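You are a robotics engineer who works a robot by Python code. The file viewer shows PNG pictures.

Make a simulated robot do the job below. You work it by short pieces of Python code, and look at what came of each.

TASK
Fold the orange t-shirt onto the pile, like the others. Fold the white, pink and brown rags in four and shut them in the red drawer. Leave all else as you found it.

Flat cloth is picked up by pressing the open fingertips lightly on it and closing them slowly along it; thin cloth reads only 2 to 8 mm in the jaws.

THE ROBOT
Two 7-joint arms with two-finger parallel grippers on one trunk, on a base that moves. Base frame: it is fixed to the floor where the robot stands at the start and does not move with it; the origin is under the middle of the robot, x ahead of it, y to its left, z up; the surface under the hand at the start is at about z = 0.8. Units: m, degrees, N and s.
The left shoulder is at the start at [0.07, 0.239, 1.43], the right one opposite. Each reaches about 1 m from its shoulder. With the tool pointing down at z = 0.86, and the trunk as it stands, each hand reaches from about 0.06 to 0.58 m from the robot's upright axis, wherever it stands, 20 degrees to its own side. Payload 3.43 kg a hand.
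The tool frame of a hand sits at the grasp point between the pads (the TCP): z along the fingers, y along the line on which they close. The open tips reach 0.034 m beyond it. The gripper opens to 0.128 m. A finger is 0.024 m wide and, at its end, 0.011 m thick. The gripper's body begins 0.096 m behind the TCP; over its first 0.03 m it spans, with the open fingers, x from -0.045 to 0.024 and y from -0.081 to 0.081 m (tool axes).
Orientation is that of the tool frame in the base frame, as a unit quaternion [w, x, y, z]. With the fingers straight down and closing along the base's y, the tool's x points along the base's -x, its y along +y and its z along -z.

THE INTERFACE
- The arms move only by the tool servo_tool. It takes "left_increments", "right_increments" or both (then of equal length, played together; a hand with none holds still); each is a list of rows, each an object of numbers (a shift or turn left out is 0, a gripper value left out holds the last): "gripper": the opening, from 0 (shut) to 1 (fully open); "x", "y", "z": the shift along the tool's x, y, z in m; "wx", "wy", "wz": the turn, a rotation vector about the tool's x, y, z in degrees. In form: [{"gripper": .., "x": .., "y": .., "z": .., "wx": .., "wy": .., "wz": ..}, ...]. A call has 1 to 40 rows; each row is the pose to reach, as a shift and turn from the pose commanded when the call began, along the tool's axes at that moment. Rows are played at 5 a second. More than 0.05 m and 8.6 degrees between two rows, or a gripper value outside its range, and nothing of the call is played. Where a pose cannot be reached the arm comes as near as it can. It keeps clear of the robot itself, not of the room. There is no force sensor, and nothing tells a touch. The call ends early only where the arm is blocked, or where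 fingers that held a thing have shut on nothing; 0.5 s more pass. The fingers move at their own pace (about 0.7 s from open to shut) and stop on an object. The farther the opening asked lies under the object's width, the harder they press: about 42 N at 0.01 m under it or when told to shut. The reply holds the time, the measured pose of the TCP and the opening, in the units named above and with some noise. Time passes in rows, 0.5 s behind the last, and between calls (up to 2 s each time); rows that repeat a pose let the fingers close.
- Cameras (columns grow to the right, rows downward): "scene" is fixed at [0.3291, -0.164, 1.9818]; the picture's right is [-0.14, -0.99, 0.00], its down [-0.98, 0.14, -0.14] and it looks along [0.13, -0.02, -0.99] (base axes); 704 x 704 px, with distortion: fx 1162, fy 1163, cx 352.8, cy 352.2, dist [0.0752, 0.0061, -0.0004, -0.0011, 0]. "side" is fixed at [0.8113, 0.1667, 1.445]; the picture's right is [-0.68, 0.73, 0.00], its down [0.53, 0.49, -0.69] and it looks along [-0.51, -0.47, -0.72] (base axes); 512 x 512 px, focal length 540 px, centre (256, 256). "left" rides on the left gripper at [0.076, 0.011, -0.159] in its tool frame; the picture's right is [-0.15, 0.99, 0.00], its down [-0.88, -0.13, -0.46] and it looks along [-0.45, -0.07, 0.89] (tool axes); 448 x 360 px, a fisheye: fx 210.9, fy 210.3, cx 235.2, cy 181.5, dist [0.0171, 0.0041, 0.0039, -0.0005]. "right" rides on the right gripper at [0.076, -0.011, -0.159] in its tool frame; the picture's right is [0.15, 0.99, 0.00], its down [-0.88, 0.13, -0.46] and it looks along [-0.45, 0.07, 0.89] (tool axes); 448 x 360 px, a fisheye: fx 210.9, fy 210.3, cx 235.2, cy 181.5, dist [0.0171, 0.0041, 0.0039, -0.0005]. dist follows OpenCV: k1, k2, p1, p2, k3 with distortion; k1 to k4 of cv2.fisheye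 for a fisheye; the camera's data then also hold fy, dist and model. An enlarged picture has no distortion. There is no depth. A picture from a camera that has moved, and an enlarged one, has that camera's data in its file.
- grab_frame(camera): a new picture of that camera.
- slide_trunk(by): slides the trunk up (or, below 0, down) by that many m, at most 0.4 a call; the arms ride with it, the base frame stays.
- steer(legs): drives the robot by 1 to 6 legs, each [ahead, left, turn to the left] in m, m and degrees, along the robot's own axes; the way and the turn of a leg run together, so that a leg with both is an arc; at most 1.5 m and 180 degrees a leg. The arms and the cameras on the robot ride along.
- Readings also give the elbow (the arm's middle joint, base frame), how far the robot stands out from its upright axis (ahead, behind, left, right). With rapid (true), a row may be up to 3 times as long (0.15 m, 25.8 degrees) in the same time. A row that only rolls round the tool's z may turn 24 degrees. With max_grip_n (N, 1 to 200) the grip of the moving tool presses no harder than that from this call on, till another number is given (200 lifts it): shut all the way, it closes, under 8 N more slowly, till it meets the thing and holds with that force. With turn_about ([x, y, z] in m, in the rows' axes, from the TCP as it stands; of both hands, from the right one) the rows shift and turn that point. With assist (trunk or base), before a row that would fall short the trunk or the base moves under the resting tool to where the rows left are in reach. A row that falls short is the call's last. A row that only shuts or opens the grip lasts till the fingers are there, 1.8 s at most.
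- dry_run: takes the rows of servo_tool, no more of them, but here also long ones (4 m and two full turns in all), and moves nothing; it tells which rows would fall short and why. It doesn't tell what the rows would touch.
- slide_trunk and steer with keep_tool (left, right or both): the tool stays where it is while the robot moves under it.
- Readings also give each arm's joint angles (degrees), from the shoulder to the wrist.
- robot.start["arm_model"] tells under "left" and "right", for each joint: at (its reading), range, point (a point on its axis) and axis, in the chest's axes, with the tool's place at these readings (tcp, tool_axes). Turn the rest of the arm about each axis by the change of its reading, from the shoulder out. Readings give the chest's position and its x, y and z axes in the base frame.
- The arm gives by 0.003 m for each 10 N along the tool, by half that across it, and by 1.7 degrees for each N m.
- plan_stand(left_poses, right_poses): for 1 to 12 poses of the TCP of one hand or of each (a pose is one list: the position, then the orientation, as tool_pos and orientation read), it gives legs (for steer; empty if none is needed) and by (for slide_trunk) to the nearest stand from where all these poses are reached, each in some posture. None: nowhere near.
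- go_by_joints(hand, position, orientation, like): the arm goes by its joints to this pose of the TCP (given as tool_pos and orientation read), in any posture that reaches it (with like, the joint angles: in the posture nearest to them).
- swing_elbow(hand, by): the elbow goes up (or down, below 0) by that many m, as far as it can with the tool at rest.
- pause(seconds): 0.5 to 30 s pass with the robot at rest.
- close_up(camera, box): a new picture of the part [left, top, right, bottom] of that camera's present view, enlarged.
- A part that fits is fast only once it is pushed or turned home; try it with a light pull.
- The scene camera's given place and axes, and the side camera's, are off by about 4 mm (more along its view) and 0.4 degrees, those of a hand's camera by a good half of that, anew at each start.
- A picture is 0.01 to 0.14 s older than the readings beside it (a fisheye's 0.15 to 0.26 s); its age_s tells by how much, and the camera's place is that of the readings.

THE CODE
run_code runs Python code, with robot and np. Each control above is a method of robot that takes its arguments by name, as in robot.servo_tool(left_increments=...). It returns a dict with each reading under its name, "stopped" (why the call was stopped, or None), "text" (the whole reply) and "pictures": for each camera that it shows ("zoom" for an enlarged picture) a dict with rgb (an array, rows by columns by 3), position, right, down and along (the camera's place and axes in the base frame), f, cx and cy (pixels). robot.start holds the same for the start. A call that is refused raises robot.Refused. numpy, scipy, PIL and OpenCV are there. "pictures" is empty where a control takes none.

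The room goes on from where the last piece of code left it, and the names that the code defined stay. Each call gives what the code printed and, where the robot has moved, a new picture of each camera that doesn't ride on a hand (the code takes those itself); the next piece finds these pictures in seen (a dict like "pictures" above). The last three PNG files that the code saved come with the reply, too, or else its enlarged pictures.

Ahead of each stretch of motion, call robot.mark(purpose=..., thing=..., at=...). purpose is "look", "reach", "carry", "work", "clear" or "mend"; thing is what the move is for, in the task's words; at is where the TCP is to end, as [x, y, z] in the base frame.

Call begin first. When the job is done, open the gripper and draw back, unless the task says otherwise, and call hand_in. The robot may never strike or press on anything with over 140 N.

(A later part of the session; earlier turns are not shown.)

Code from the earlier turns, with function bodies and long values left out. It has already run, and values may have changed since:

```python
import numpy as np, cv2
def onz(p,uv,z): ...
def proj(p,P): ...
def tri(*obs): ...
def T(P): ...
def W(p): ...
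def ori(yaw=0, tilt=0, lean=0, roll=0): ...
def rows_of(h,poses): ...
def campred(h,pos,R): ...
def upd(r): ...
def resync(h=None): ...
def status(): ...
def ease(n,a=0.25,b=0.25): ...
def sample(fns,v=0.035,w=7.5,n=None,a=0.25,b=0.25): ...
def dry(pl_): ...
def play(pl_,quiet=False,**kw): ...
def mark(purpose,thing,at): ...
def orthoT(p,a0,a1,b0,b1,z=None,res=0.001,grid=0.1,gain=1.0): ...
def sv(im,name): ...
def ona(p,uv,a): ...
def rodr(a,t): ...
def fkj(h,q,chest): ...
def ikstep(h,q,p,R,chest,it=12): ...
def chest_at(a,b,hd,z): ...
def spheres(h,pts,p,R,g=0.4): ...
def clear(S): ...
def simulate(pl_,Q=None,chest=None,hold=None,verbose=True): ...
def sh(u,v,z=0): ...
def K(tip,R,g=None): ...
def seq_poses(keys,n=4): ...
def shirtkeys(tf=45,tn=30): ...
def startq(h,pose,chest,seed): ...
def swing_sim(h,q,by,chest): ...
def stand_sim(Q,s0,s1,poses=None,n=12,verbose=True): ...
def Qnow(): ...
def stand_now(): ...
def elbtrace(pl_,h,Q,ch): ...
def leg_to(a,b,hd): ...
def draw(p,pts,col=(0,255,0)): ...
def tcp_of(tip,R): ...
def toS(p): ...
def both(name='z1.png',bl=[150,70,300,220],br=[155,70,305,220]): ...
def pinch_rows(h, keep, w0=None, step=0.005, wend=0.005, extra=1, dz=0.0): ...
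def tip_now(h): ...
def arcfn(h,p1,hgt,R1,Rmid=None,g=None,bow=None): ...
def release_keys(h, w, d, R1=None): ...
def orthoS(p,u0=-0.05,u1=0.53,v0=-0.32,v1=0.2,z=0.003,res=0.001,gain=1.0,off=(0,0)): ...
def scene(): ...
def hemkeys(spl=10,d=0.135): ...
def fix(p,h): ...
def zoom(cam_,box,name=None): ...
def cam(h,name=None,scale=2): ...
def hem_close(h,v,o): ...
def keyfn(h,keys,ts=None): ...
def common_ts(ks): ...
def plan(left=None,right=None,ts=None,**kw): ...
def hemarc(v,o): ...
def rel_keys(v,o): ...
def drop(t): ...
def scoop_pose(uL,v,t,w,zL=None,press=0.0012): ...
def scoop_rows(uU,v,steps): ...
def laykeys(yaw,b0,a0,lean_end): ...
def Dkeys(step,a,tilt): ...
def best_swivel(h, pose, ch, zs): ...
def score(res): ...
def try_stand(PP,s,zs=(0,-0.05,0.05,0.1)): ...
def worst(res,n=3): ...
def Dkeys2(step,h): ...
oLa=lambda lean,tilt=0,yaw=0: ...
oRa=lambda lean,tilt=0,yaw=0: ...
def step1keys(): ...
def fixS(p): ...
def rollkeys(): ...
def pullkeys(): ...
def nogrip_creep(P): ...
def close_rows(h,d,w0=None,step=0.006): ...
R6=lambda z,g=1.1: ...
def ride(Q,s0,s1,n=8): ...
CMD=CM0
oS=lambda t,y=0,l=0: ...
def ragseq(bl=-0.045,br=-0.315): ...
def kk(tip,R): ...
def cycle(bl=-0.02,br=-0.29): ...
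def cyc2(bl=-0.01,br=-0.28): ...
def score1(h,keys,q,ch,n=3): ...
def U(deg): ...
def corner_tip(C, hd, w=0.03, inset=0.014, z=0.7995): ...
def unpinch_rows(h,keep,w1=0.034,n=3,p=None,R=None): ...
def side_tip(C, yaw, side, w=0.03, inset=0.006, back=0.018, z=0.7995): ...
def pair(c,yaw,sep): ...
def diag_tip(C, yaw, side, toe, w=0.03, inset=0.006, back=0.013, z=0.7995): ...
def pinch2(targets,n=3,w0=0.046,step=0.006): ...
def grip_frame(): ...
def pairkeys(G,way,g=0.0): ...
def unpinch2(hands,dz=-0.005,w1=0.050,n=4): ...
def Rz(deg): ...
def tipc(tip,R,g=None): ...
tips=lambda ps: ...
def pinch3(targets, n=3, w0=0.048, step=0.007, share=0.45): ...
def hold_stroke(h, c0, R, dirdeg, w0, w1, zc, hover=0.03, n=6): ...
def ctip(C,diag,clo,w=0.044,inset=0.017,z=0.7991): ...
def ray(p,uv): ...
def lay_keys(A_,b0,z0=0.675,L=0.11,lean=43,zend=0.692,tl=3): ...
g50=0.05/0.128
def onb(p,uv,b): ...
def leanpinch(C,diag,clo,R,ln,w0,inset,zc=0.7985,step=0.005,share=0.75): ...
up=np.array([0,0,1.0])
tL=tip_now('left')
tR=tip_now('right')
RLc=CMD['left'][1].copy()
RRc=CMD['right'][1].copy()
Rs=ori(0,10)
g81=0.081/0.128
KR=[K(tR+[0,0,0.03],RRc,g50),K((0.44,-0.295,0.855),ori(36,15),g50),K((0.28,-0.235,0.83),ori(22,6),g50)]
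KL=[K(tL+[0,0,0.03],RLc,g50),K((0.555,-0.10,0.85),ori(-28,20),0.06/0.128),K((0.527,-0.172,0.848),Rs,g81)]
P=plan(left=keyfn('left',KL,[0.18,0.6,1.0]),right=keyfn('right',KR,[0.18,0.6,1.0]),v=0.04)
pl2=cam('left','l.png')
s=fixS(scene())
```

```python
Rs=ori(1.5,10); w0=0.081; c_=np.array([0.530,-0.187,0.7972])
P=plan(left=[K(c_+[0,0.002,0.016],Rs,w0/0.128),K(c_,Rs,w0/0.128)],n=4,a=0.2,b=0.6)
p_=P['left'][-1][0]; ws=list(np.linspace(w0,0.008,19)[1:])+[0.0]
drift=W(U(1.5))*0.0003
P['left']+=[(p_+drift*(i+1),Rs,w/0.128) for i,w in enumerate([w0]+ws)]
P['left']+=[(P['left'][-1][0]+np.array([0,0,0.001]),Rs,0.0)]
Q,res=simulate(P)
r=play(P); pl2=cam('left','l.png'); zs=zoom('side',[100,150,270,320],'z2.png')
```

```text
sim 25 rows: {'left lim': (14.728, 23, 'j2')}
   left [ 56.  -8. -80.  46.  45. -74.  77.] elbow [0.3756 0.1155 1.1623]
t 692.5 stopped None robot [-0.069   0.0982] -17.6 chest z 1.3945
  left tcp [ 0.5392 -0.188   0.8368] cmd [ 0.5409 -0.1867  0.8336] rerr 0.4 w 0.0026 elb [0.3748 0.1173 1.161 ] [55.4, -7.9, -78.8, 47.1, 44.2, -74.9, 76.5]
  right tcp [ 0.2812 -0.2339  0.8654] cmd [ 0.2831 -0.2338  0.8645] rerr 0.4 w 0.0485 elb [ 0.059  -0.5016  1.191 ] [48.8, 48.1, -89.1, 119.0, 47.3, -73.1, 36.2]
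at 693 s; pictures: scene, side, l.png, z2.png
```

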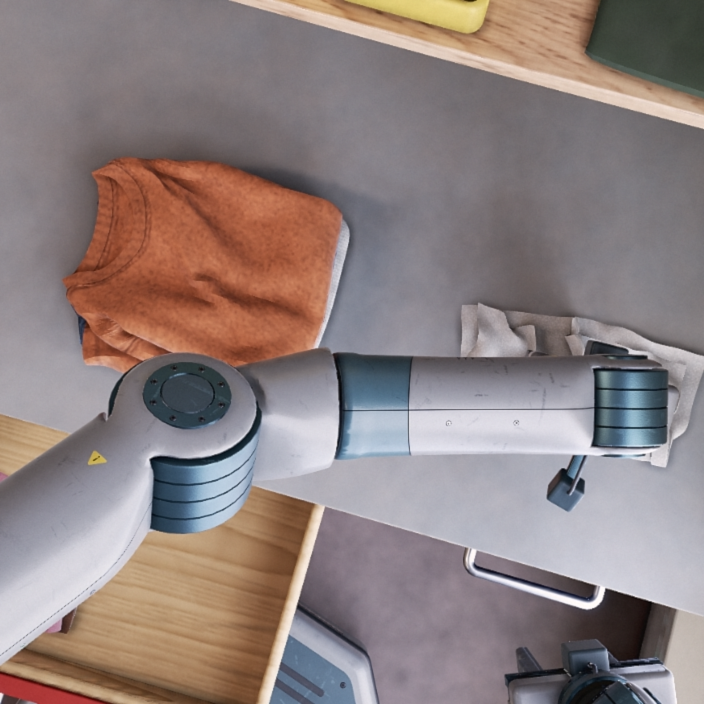

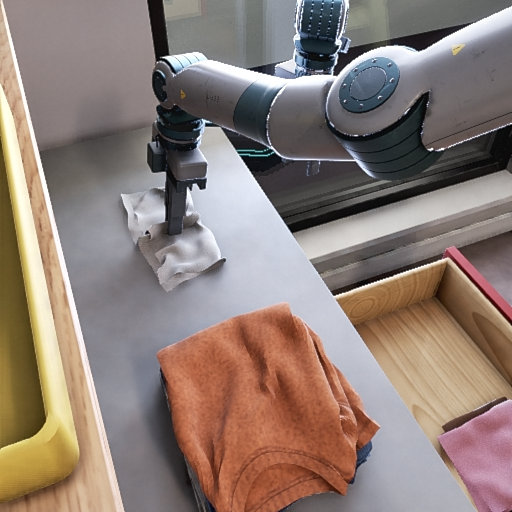

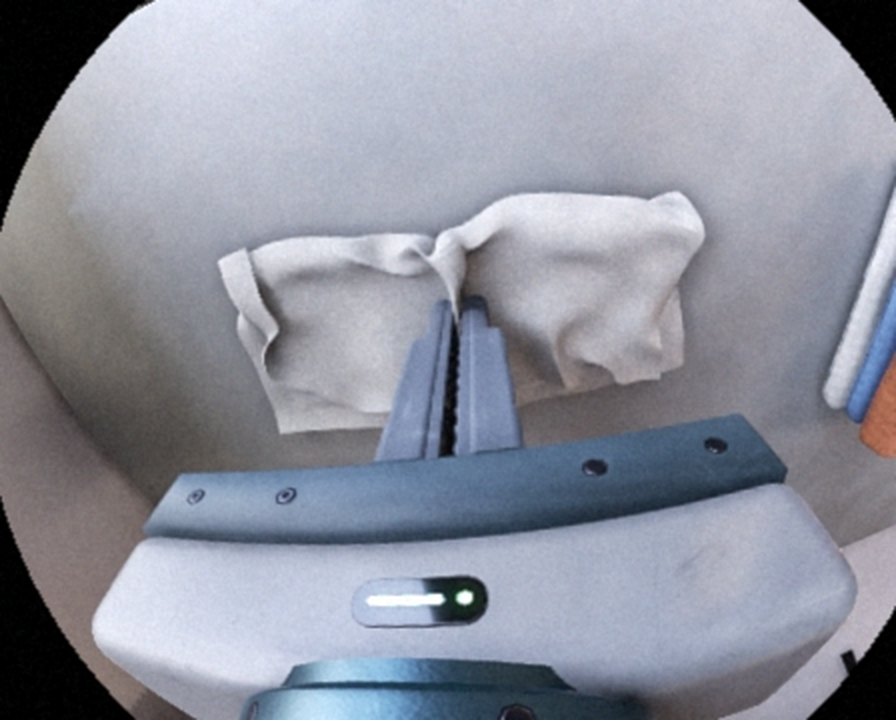

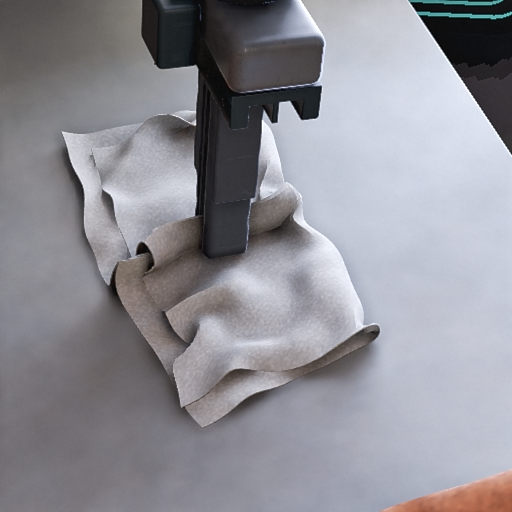

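```python
t0=tip_now('left'); print(t0)
P=plan(left=[K((t0[0],t0[1],0.822),Rs),K((t0[0],t0[1],0.85),Rs)],v=0.016,a=0.4,b=0.3)
mark('carry','white rag',tcp_of((0.25,0.165,0.69),ori(0,3,-43)))
r=play(P); pl2=cam('left','l.png'); zs=zoom('side',[100,150,270,320],'z2.png')
```

```text
[ 0.536  -0.1868  0.7982]
t 694.2 stopped None robot [-0.069   0.0982] -17.6 chest z 1.3946
  left tcp [ 0.5403 -0.1868  0.8867] cmd [ 0.5409 -0.1867  0.8854] rerr 0.3 w 0.0026 elb [0.3979 0.1342 1.179 ] [58.6, -4.7, -79.1, 56.5, 46.6, -81.1, 80.3]
  right tcp [ 0.2816 -0.234   0.8653] cmd [ 0.2831 -0.2338  0.8645] rerr 0.4 w 0.0485 elb [ 0.059  -0.5016  1.191 ] [48.8, 48.2, -89.1, 119.1, 47.3, -73.1, 36.3]
at 694 s; pictures: scene, side, l.png, z2.png
```

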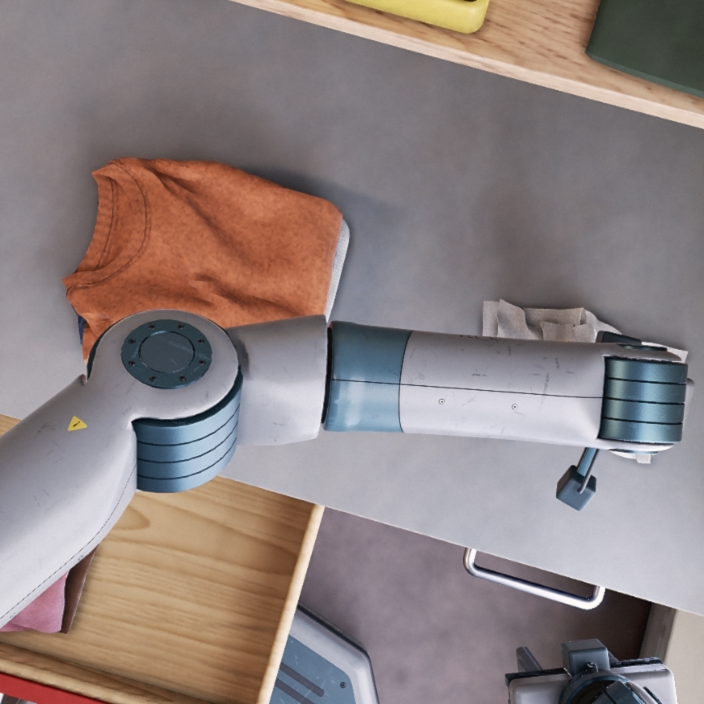

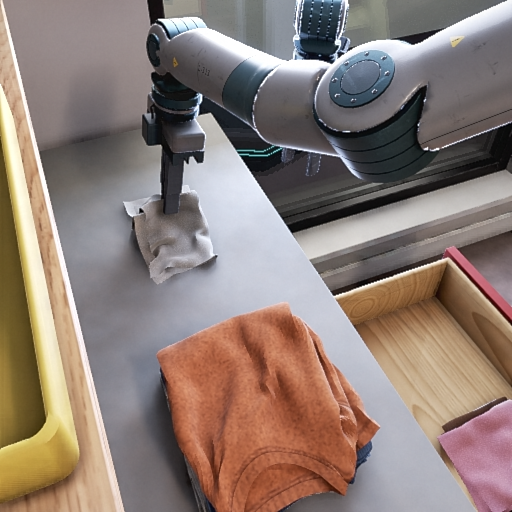

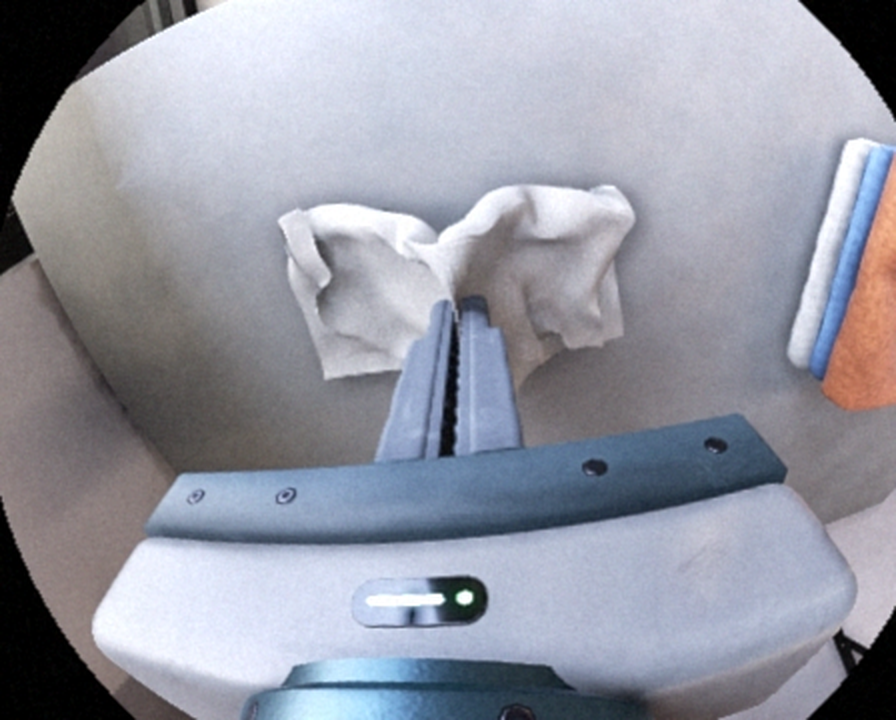

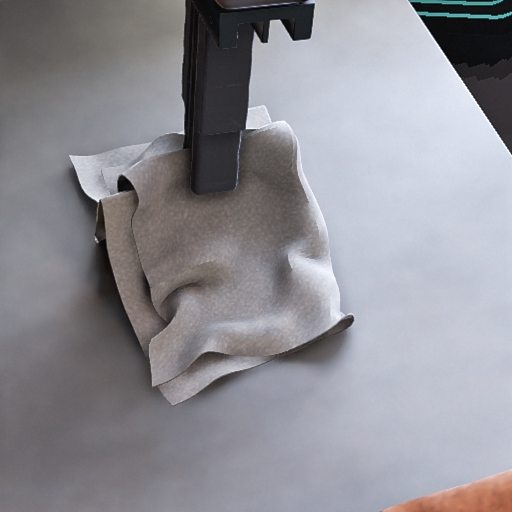

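```python
P=plan(left=[K((t0[0],t0[1],0.895),Rs),K((0.527,-0.18,0.935),ori(1,9,-6)),K((0.47,-0.135,0.955),ori(0,5,-20))],v=0.024,a=0.3,b=0.3)
Q,res=simulate(P)
r=play(P); pl2=cam('left','l.png'); p=cam('right','r.png')
tp=W(tip_now('left')); uv=proj(seen['side'],tp[None])[0]; z=zoom('side',[int(uv[0]-85),int(uv[1]-55),int(uv[0]+95),int(uv[1]+125)],'z1.png')
zl=zoom('left',[145,50,305,210],'z2.png')
```

```text
sim 10 rows: {}
   left [ 54.  16. -70. 100.  51. -83.  91.] elbow [0.4258 0.2926 1.1541]
t 696.7 stopped None robot [-0.069   0.0982] -17.6 chest z 1.3942
  left tcp [ 0.4711 -0.1232  0.988 ] cmd [ 0.4724 -0.1233  0.9873] rerr 0.1 w 0.0026 elb [0.4235 0.2924 1.152 ] [53.2, 16.3, -69.2, 100.2, 50.5, -83.2, 91.4]
  right tcp [ 0.2816 -0.2342  0.8652] cmd [ 0.2831 -0.2338  0.8645] rerr 0.4 w 0.0485 elb [ 0.0585 -0.503   1.191 ] [48.8, 48.3, -89.1, 119.1, 47.4, -73.0, 36.2]
at 698 s; pictures: scene, side, r.png, z1.png, z2.png
```

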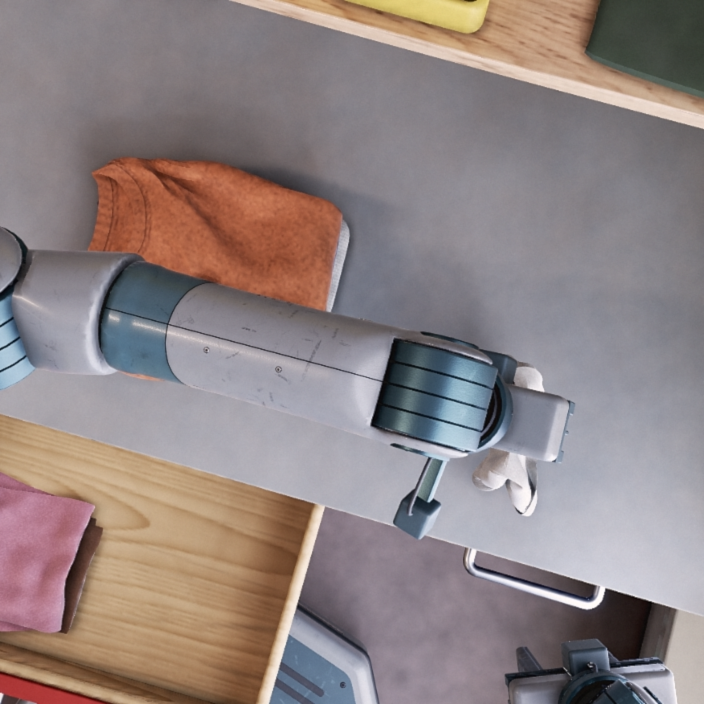

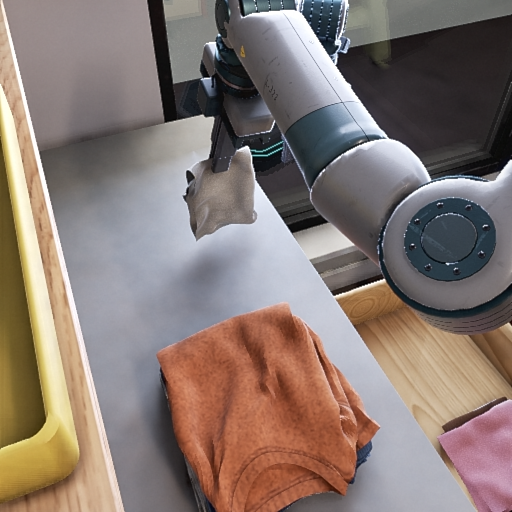

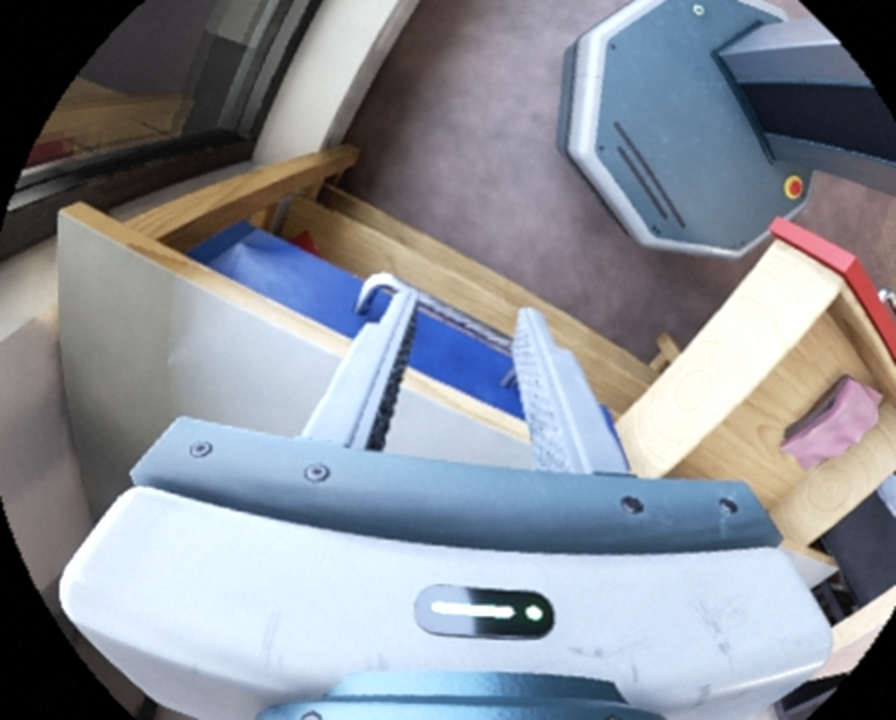

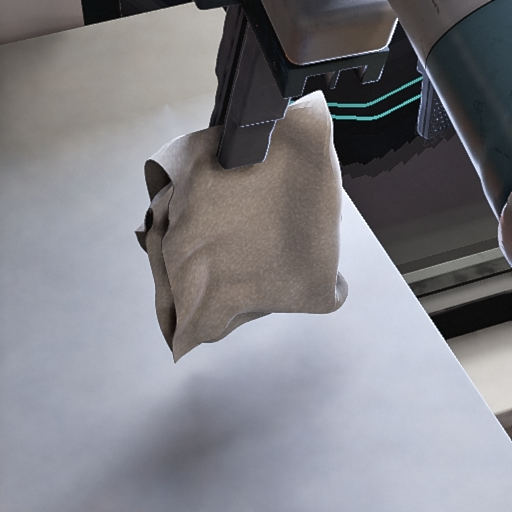

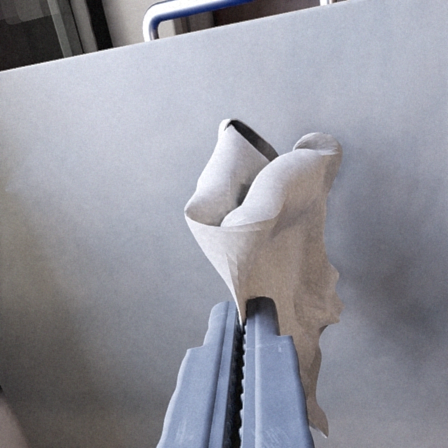

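```python
tn=tip_now('left')
for nm,u1,u2 in [('far bottom',(175,362),(327,437)),('near bottom',(342,300),(325,140)),('near top',(322,92),(230,228))]:
    X,e=tri((z,u1),(zl,u2)); print(nm,T(X)-tn,np.round(e,4))
print(T(onz(zl,[(230,120)],0.845))-tn)
A_=0.245; ln=-43; b0=0.053; z0=0.675
keys=[K((0.375,-0.055,0.945),ori(0,2,-30)),K((0.285,0.045,0.905),ori(0,1,-36)),K((0.252,0.07,0.85),ori(0,3,ln)),K((A_,b0,0.812),ori(0,3,ln))]
lay=[K((A_,b0+d,z0+h),ori(0,3,ln)) for d,h in [(0.012,0.116),(0.04,0.098),(0.073,0.074),(0.098,0.042),(0.113,0.014)]]
P=plan(left=keys+lay,v=0.035); Q,res=simulate(P); print({k:v for k,v in res.items() if k in('arms','left pile','left bench','left earm','left drawerR','left drawerF','left table','left ik')}); r_=dry(P)
```

```text
far bottom [ 0.0772  0.0414 -0.0519] [0.03 0.03]
near bottom [-0.0512  0.0132 -0.1077] [0.0008 0.0008]
near top [-0.0448  0.0105  0.0325] [0.0047 0.0047]
[[-0.0671 -0.0394 -0.11  ]]
sim 23 rows: {'left lim': (7.747, 10, 'j4'), 'left earm': (0.038, 22, 'up'), 'left drawer': (0.045, 22, 'body'), 'left drawerF': (0.033, 22, 'cam'), 'left drawerL': (0.048, 22, 'body')}
   left [  6.  53. -76. 103.  19. -11.  88.] elbow [0.201  0.6047 1.1107]
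{'left ik': (-0.0, 22, ''), 'left table': (0.066, 22, 'motor'), 'left pile': (0.136, 6, 'body'), 'left bench': (0.063, 22, 'fore'), 'left earm': (0.038, 22, 'up'), 'left drawerF': (0.033, 22, 'cam'), 'left drawerR': (0.159, 15, 'body'), 'arms': (0.146, 3, 'body/wrist')}
23 rows: every row is in reach
at 698 s; pictures: scene, side
```

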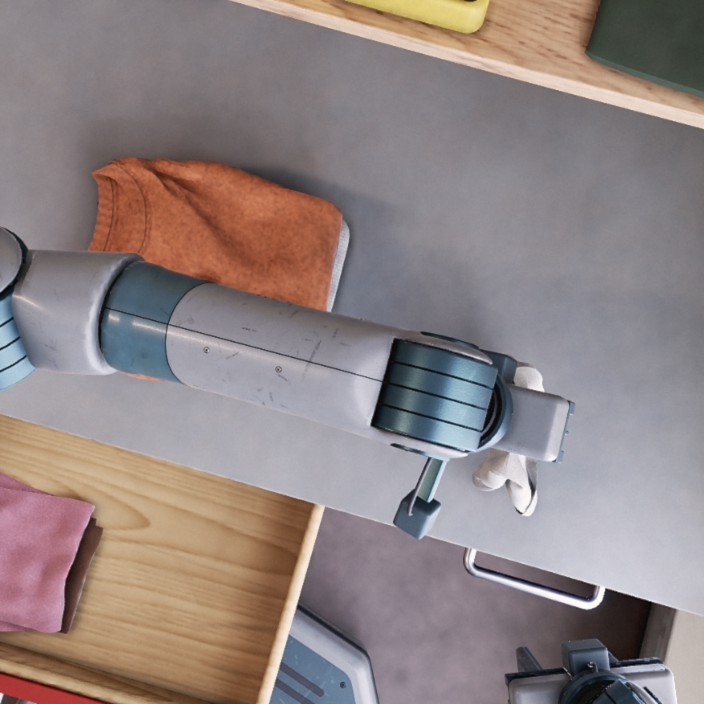

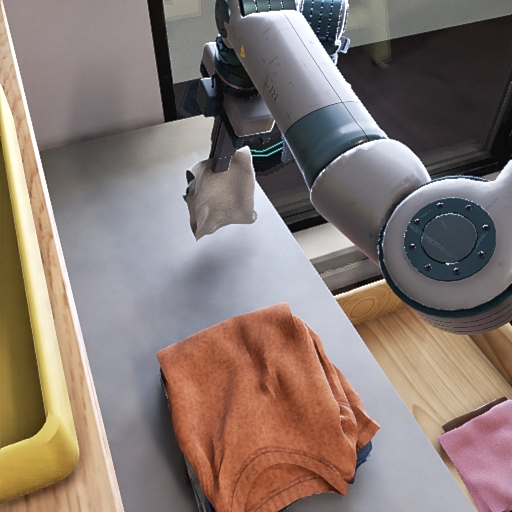

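```python
ln=-42
keys=[K((0.375,-0.045,0.945),ori(0,2,-29)),K((0.285,0.07,0.90),ori(0,1,-35)),K((0.255,0.087,0.853),ori(0,3,-40)),K((A_,b0+0.002,0.808),ori(0,3,ln))]
P=plan(left=keys,v=0.035,a=0.25,b=0.35); Q,res=simulate(P)
if res['left ik'][0]>-0.002:
    r=play(P); pl2=cam('left','l.png'); zl=zoom('left',[145,50,315,220],'z1.png'); zs=fixS(zoom('scene',[160,470,360,670],'z2.png'))
```

```text
sim 17 rows: {'left lim': (7.111, 10, 'j4'), 'left earm': (0.044, 14, 'up')}
   left [ 10.  47. -71. 124.  19. -40.  94.] elbow [0.2176 0.568  1.0843]
t 701.3 stopped None robot [-0.0689  0.0982] -17.6 chest z 1.3939
  left tcp [0.2451 0.0787 0.8343] cmd [0.2458 0.0778 0.8333] rerr 0.3 w 0.0026 elb [0.2173 0.5672 1.085 ] [9.6, 46.8, -70.7, 124.3, 19.2, -40.3, 92.9]
  right tcp [ 0.2819 -0.2331  0.8654] cmd [ 0.2831 -0.2338  0.8645] rerr 0.4 w 0.0485 elb [ 0.0594 -0.5026  1.191 ] [48.9, 48.2, -89.1, 118.9, 47.5, -73.0, 36.0]
at 701 s; pictures: scene, side, l.png, z1.png, z2.png
```

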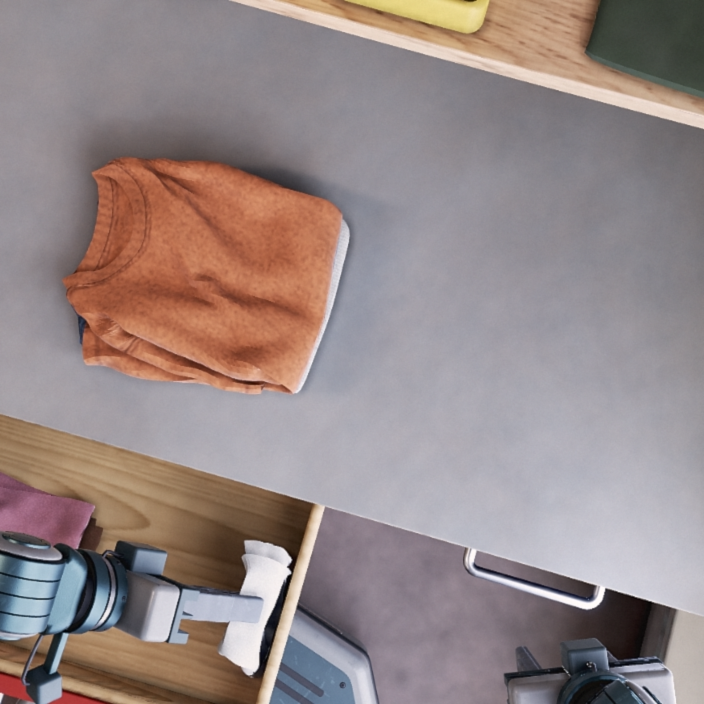

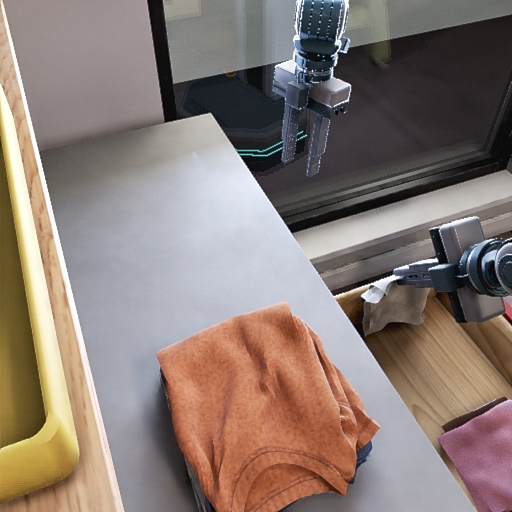

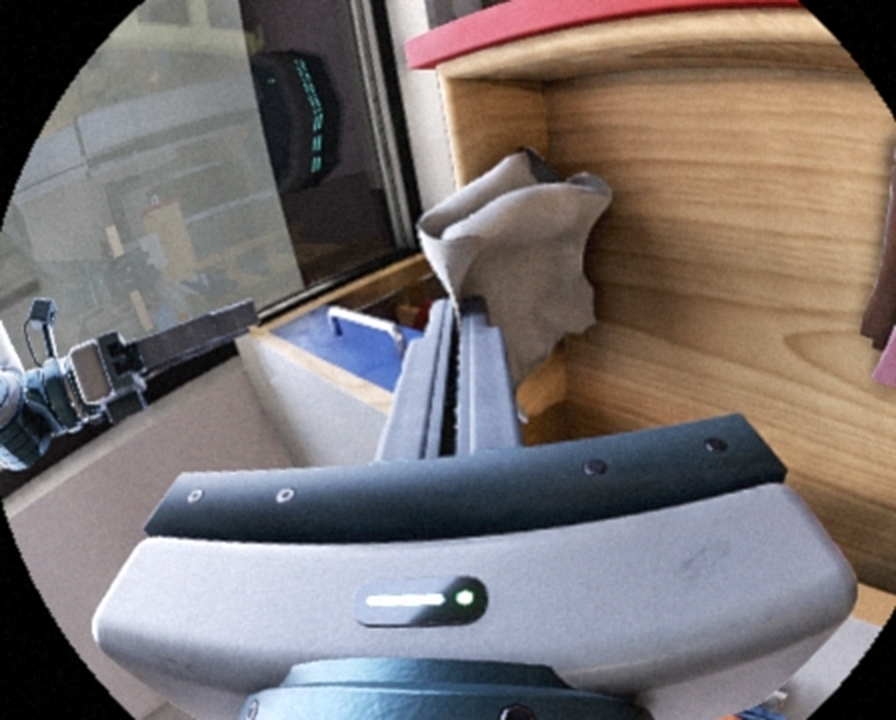

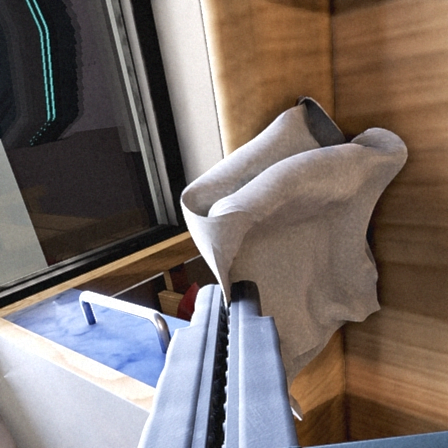

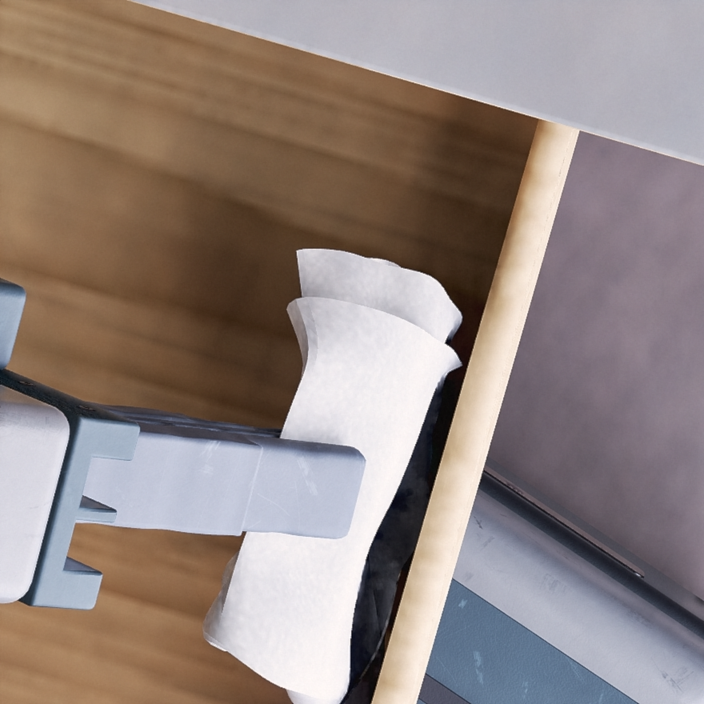

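```python
print(T(onz(zl,[(405,150),(379,305)],0.697)))
b0=0.058
lay=[K((A_,b0+d,z0+h),ori(0,3,ln)) for d,h in [(0.012,0.114),(0.042,0.096),(0.076,0.072),(0.102,0.041),(0.12,0.015)]]
P=plan(left=lay,v=0.016,a=0.2,b=0.25); Q,res=simulate(P)
r=play(P); pl2=cam('left','l.png'); zs=fixS(zoom('scene',[110,480,320,690],'z2.png')); z=zoom('side',[340,270,490,420],'z1.png')
```

```text
[[0.1999 0.0848 0.697 ]
 [0.2898 0.0707 0.697 ]]
sim 14 rows: {'left earm': (0.037, 4, 'up'), 'left drawer': (0.049, 13, 'body'), 'left drawerF': (0.036, 13, 'cam'), 'left drawerL': (0.039, 13, 'body')}
   left [  5.  54. -76. 103.  20. -11.  88.] elbow [0.2    0.6121 1.1161]
t 705.4 stopped None robot [-0.0689  0.0982] -17.6 chest z 1.394
  left tcp [0.2456 0.2006 0.7158] cmd [0.2458 0.2008 0.7153] rerr 0.2 w 0.0026 elb [0.2021 0.6086 1.118 ] [6.0, 53.7, -76.3, 103.3, 20.3, -11.1, 87.7]
  right tcp [ 0.2819 -0.2329  0.8655] cmd [ 0.2831 -0.2338  0.8645] rerr 0.3 w 0.0485 elb [ 0.0594 -0.5026  1.191 ] [48.9, 48.2, -89.1, 118.9, 47.5, -73.0, 36.0]
at 705 s; pictures: scene, side, l.png, z2.png, z1.png
```

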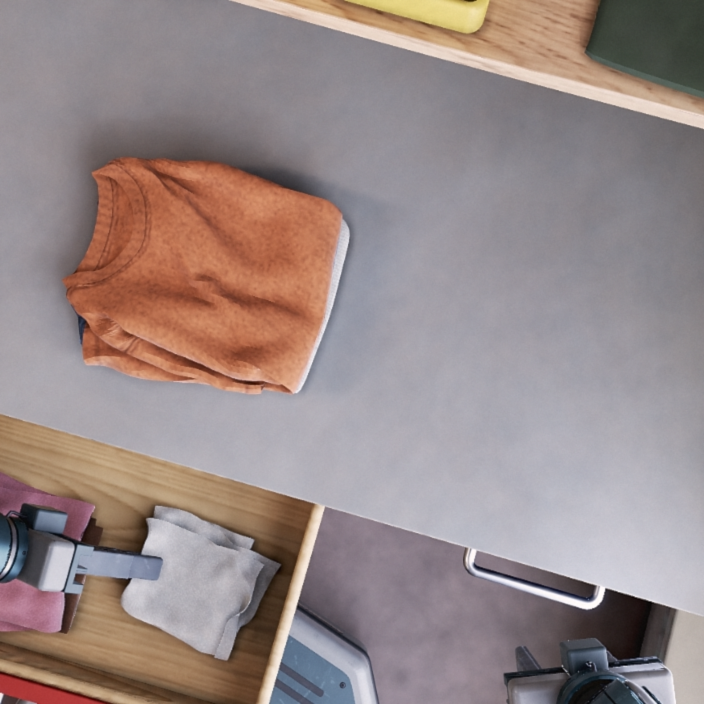

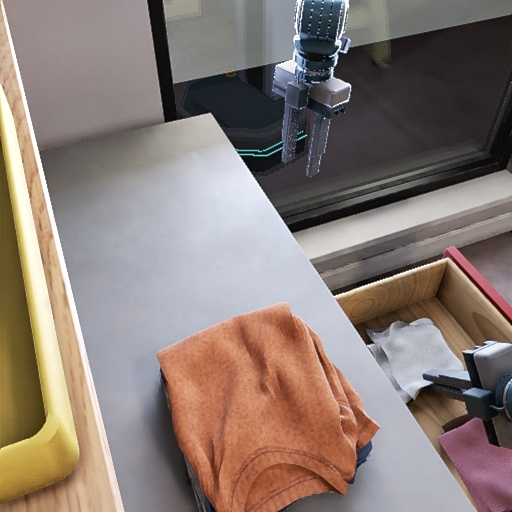

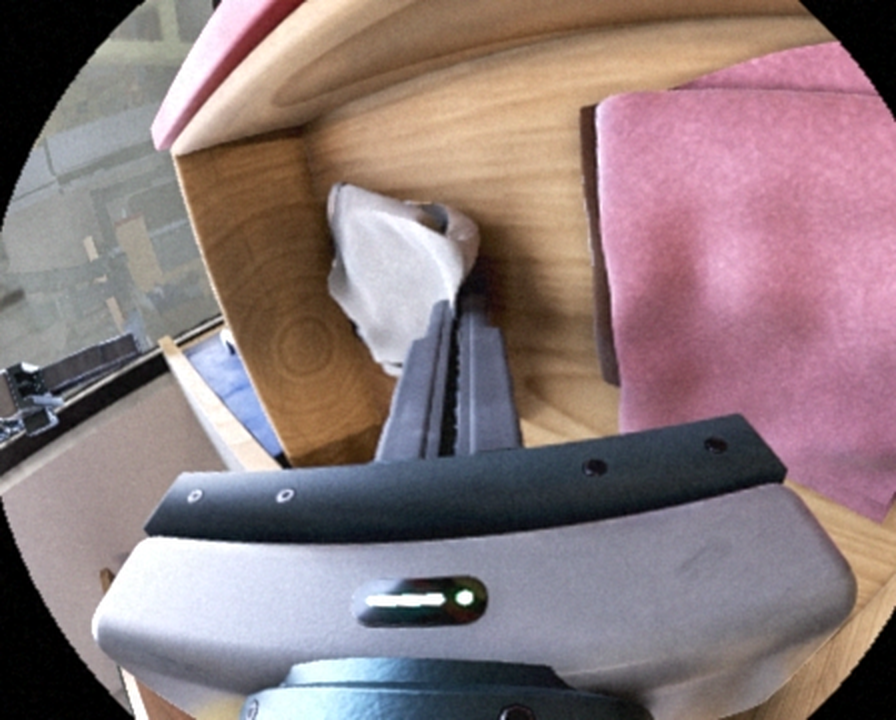

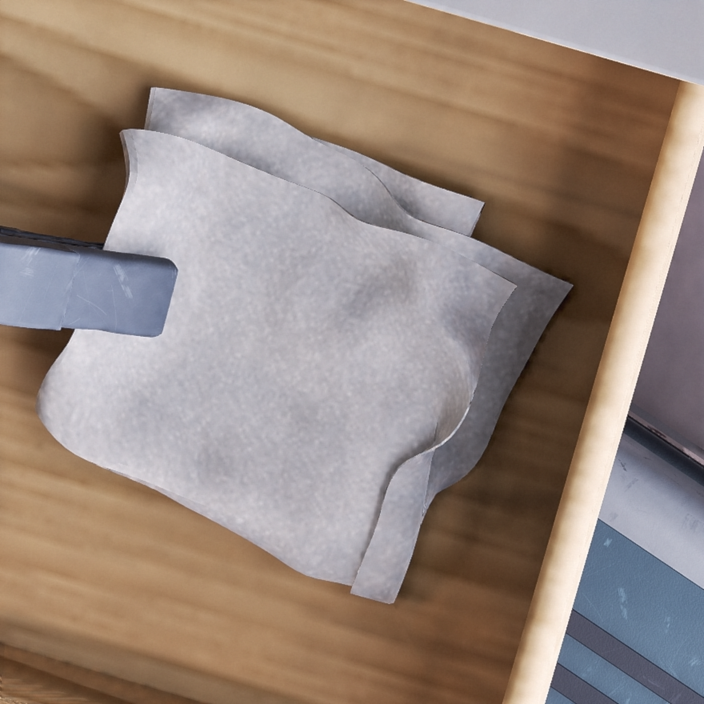

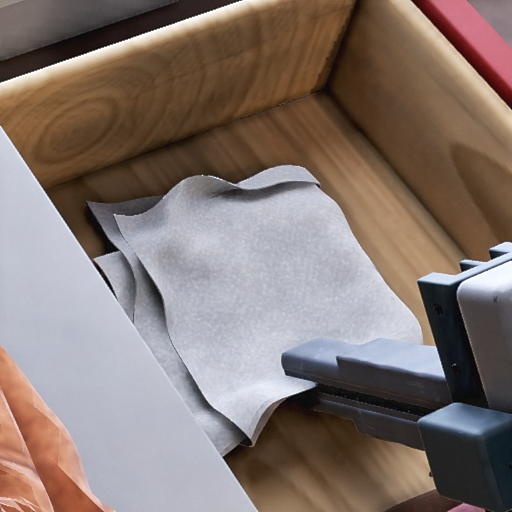

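```python
p0,R_=CMD['left']
rr=unpinch_rows('left',U(90),w1=0.022,n=2)
zt=R_[:,2]; pe=rr[-1][0]
rows=[(p0,R_,rr[0][2])]+[(rr[0][0],R_,rr[1][2]),(rr[1][0],R_,rr[1][2])]
for d in (0.008,0.022,0.04,0.058,0.072,0.08):
    rows.append((pe-zt*d+np.array([0,0,max(0,d-0.04)*0.5]),R_,0.022/0.128))
P={'left':rows}; Q,res=simulate(P)
mark('clear','white rag',T(rows[-1][0]))
if res['left drawerL'][0]>0.015 and res['left earm'][0]>0.02:
    r=play(P); pl2=cam('left','l.png'); zs=fixS(zoom('scene',[100,480,310,690],'z2.png')); z=zoom('side',[340,280,490,430],'z1.png')
```

```text
sim 9 rows: {'left earm': (0.038, 2, 'up'), 'left drawer': (0.049, 0, 'body'), 'left drawerF': (0.036, 0, 'cam'), 'left drawerL': (0.039, 0, 'body')}
   left [  2.  66. -72. 118.  19. -14.  90.] elbow [0.1981 0.6681 1.1909]
t 707.9 stopped None robot [-0.069   0.0982] -17.6 chest z 1.394
  left tcp [0.2412 0.2469 0.8019] cmd [0.2416 0.2472 0.8011] rerr 0.3 w 0.0218 elb [0.1991 0.6642 1.192 ] [1.9, 66.0, -71.7, 118.2, 20.7, -13.6, 89.1]
  right tcp [ 0.2819 -0.2328  0.8655] cmd [ 0.2831 -0.2338  0.8645] rerr 0.3 w 0.0485 elb [ 0.0594 -0.5026  1.191 ] [48.9, 48.2, -89.1, 118.8, 47.6, -72.9, 36.0]
at 708 s; pictures: scene, side, l.png, z2.png, z1.png
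```

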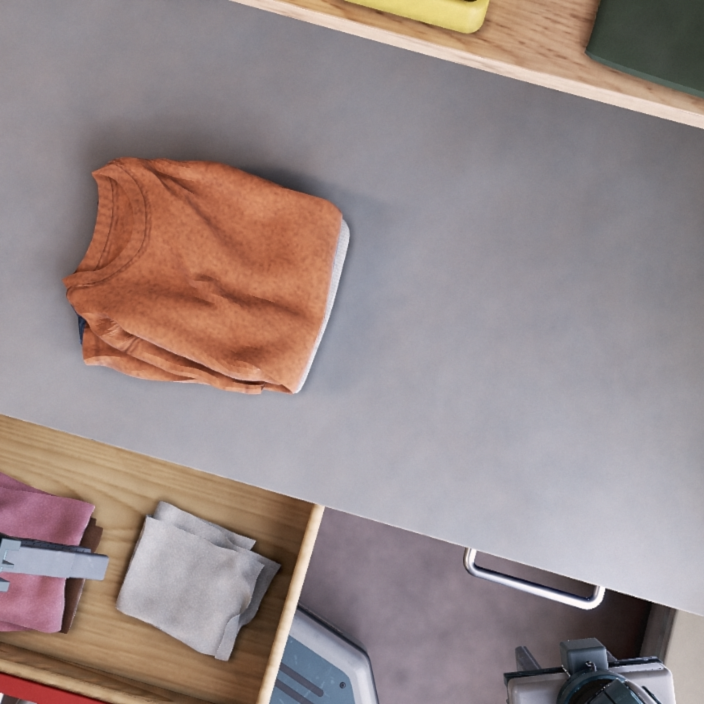

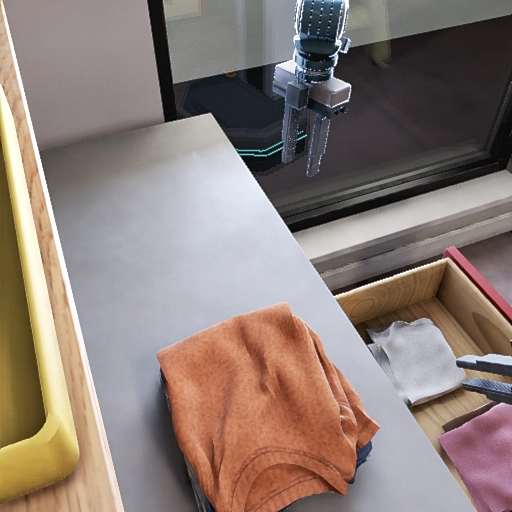

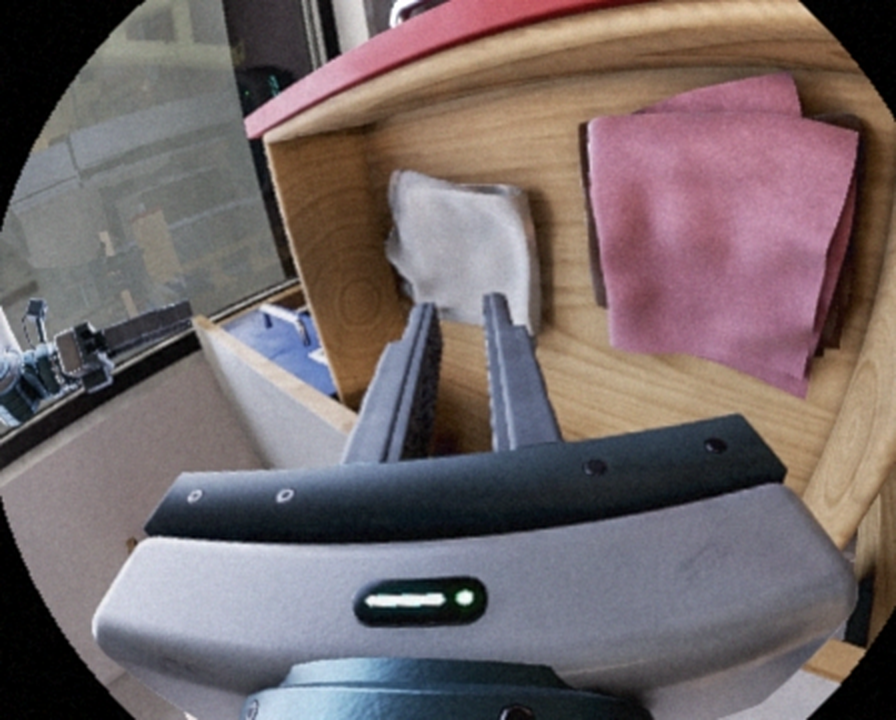

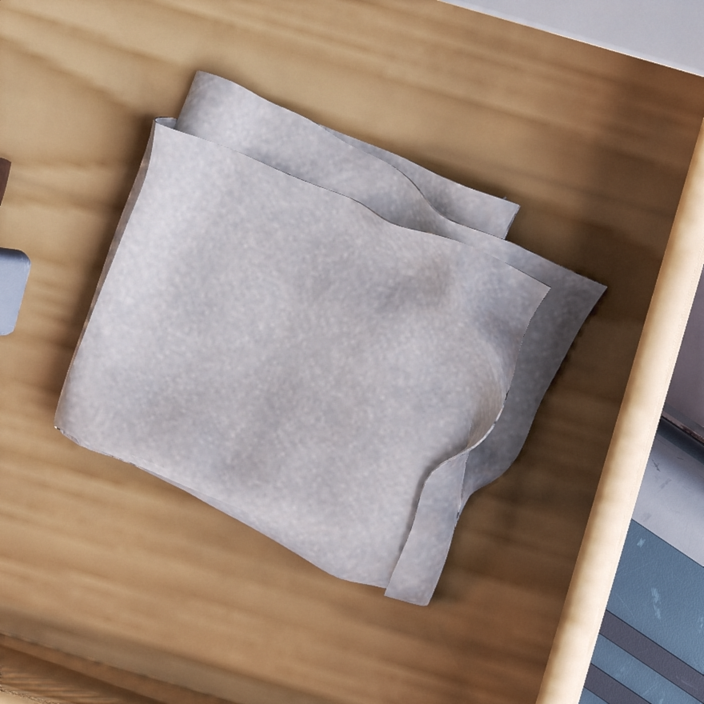

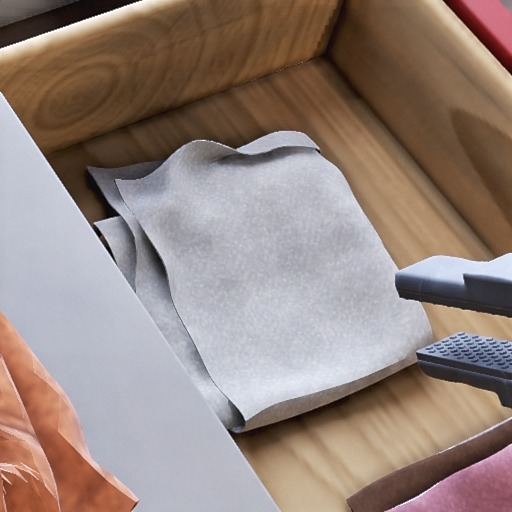

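```python
import inspect
status()
s=robot.grab_frame(camera='scene'); 
from PIL import Image
Image.fromarray(s['pictures']['scene']['rgb']).save('s.png')
s2=robot.grab_frame(camera='side'); Image.fromarray(s2['pictures']['side']['rgb']).save('sd.png')
s3=robot.grab_frame(camera='left'); Image.fromarray(s3['pictures']['left']['rgb']).resize((896,720)).save('l.png')
```

```text
t 707.9 stopped None robot [-0.069   0.0982] -17.6 chest z 1.394
  left tcp [0.2412 0.2469 0.8019] cmd [0.2416 0.2472 0.8011] rerr 0.3 w 0.0218 elb [0.1991 0.6642 1.192 ] [1.9, 66.0, -71.7, 118.2, 20.7, -13.6, 89.1]
  right tcp [ 0.2819 -0.2328  0.8655] cmd [ 0.2831 -0.2338  0.8645] rerr 0.3 w 0.0485 elb [ 0.0594 -0.5026  1.191 ] [48.9, 48.2, -89.1, 118.8, 47.6, -72.9, 36.0]
at 708 s; pictures: s.png, sd.png, l.png
```

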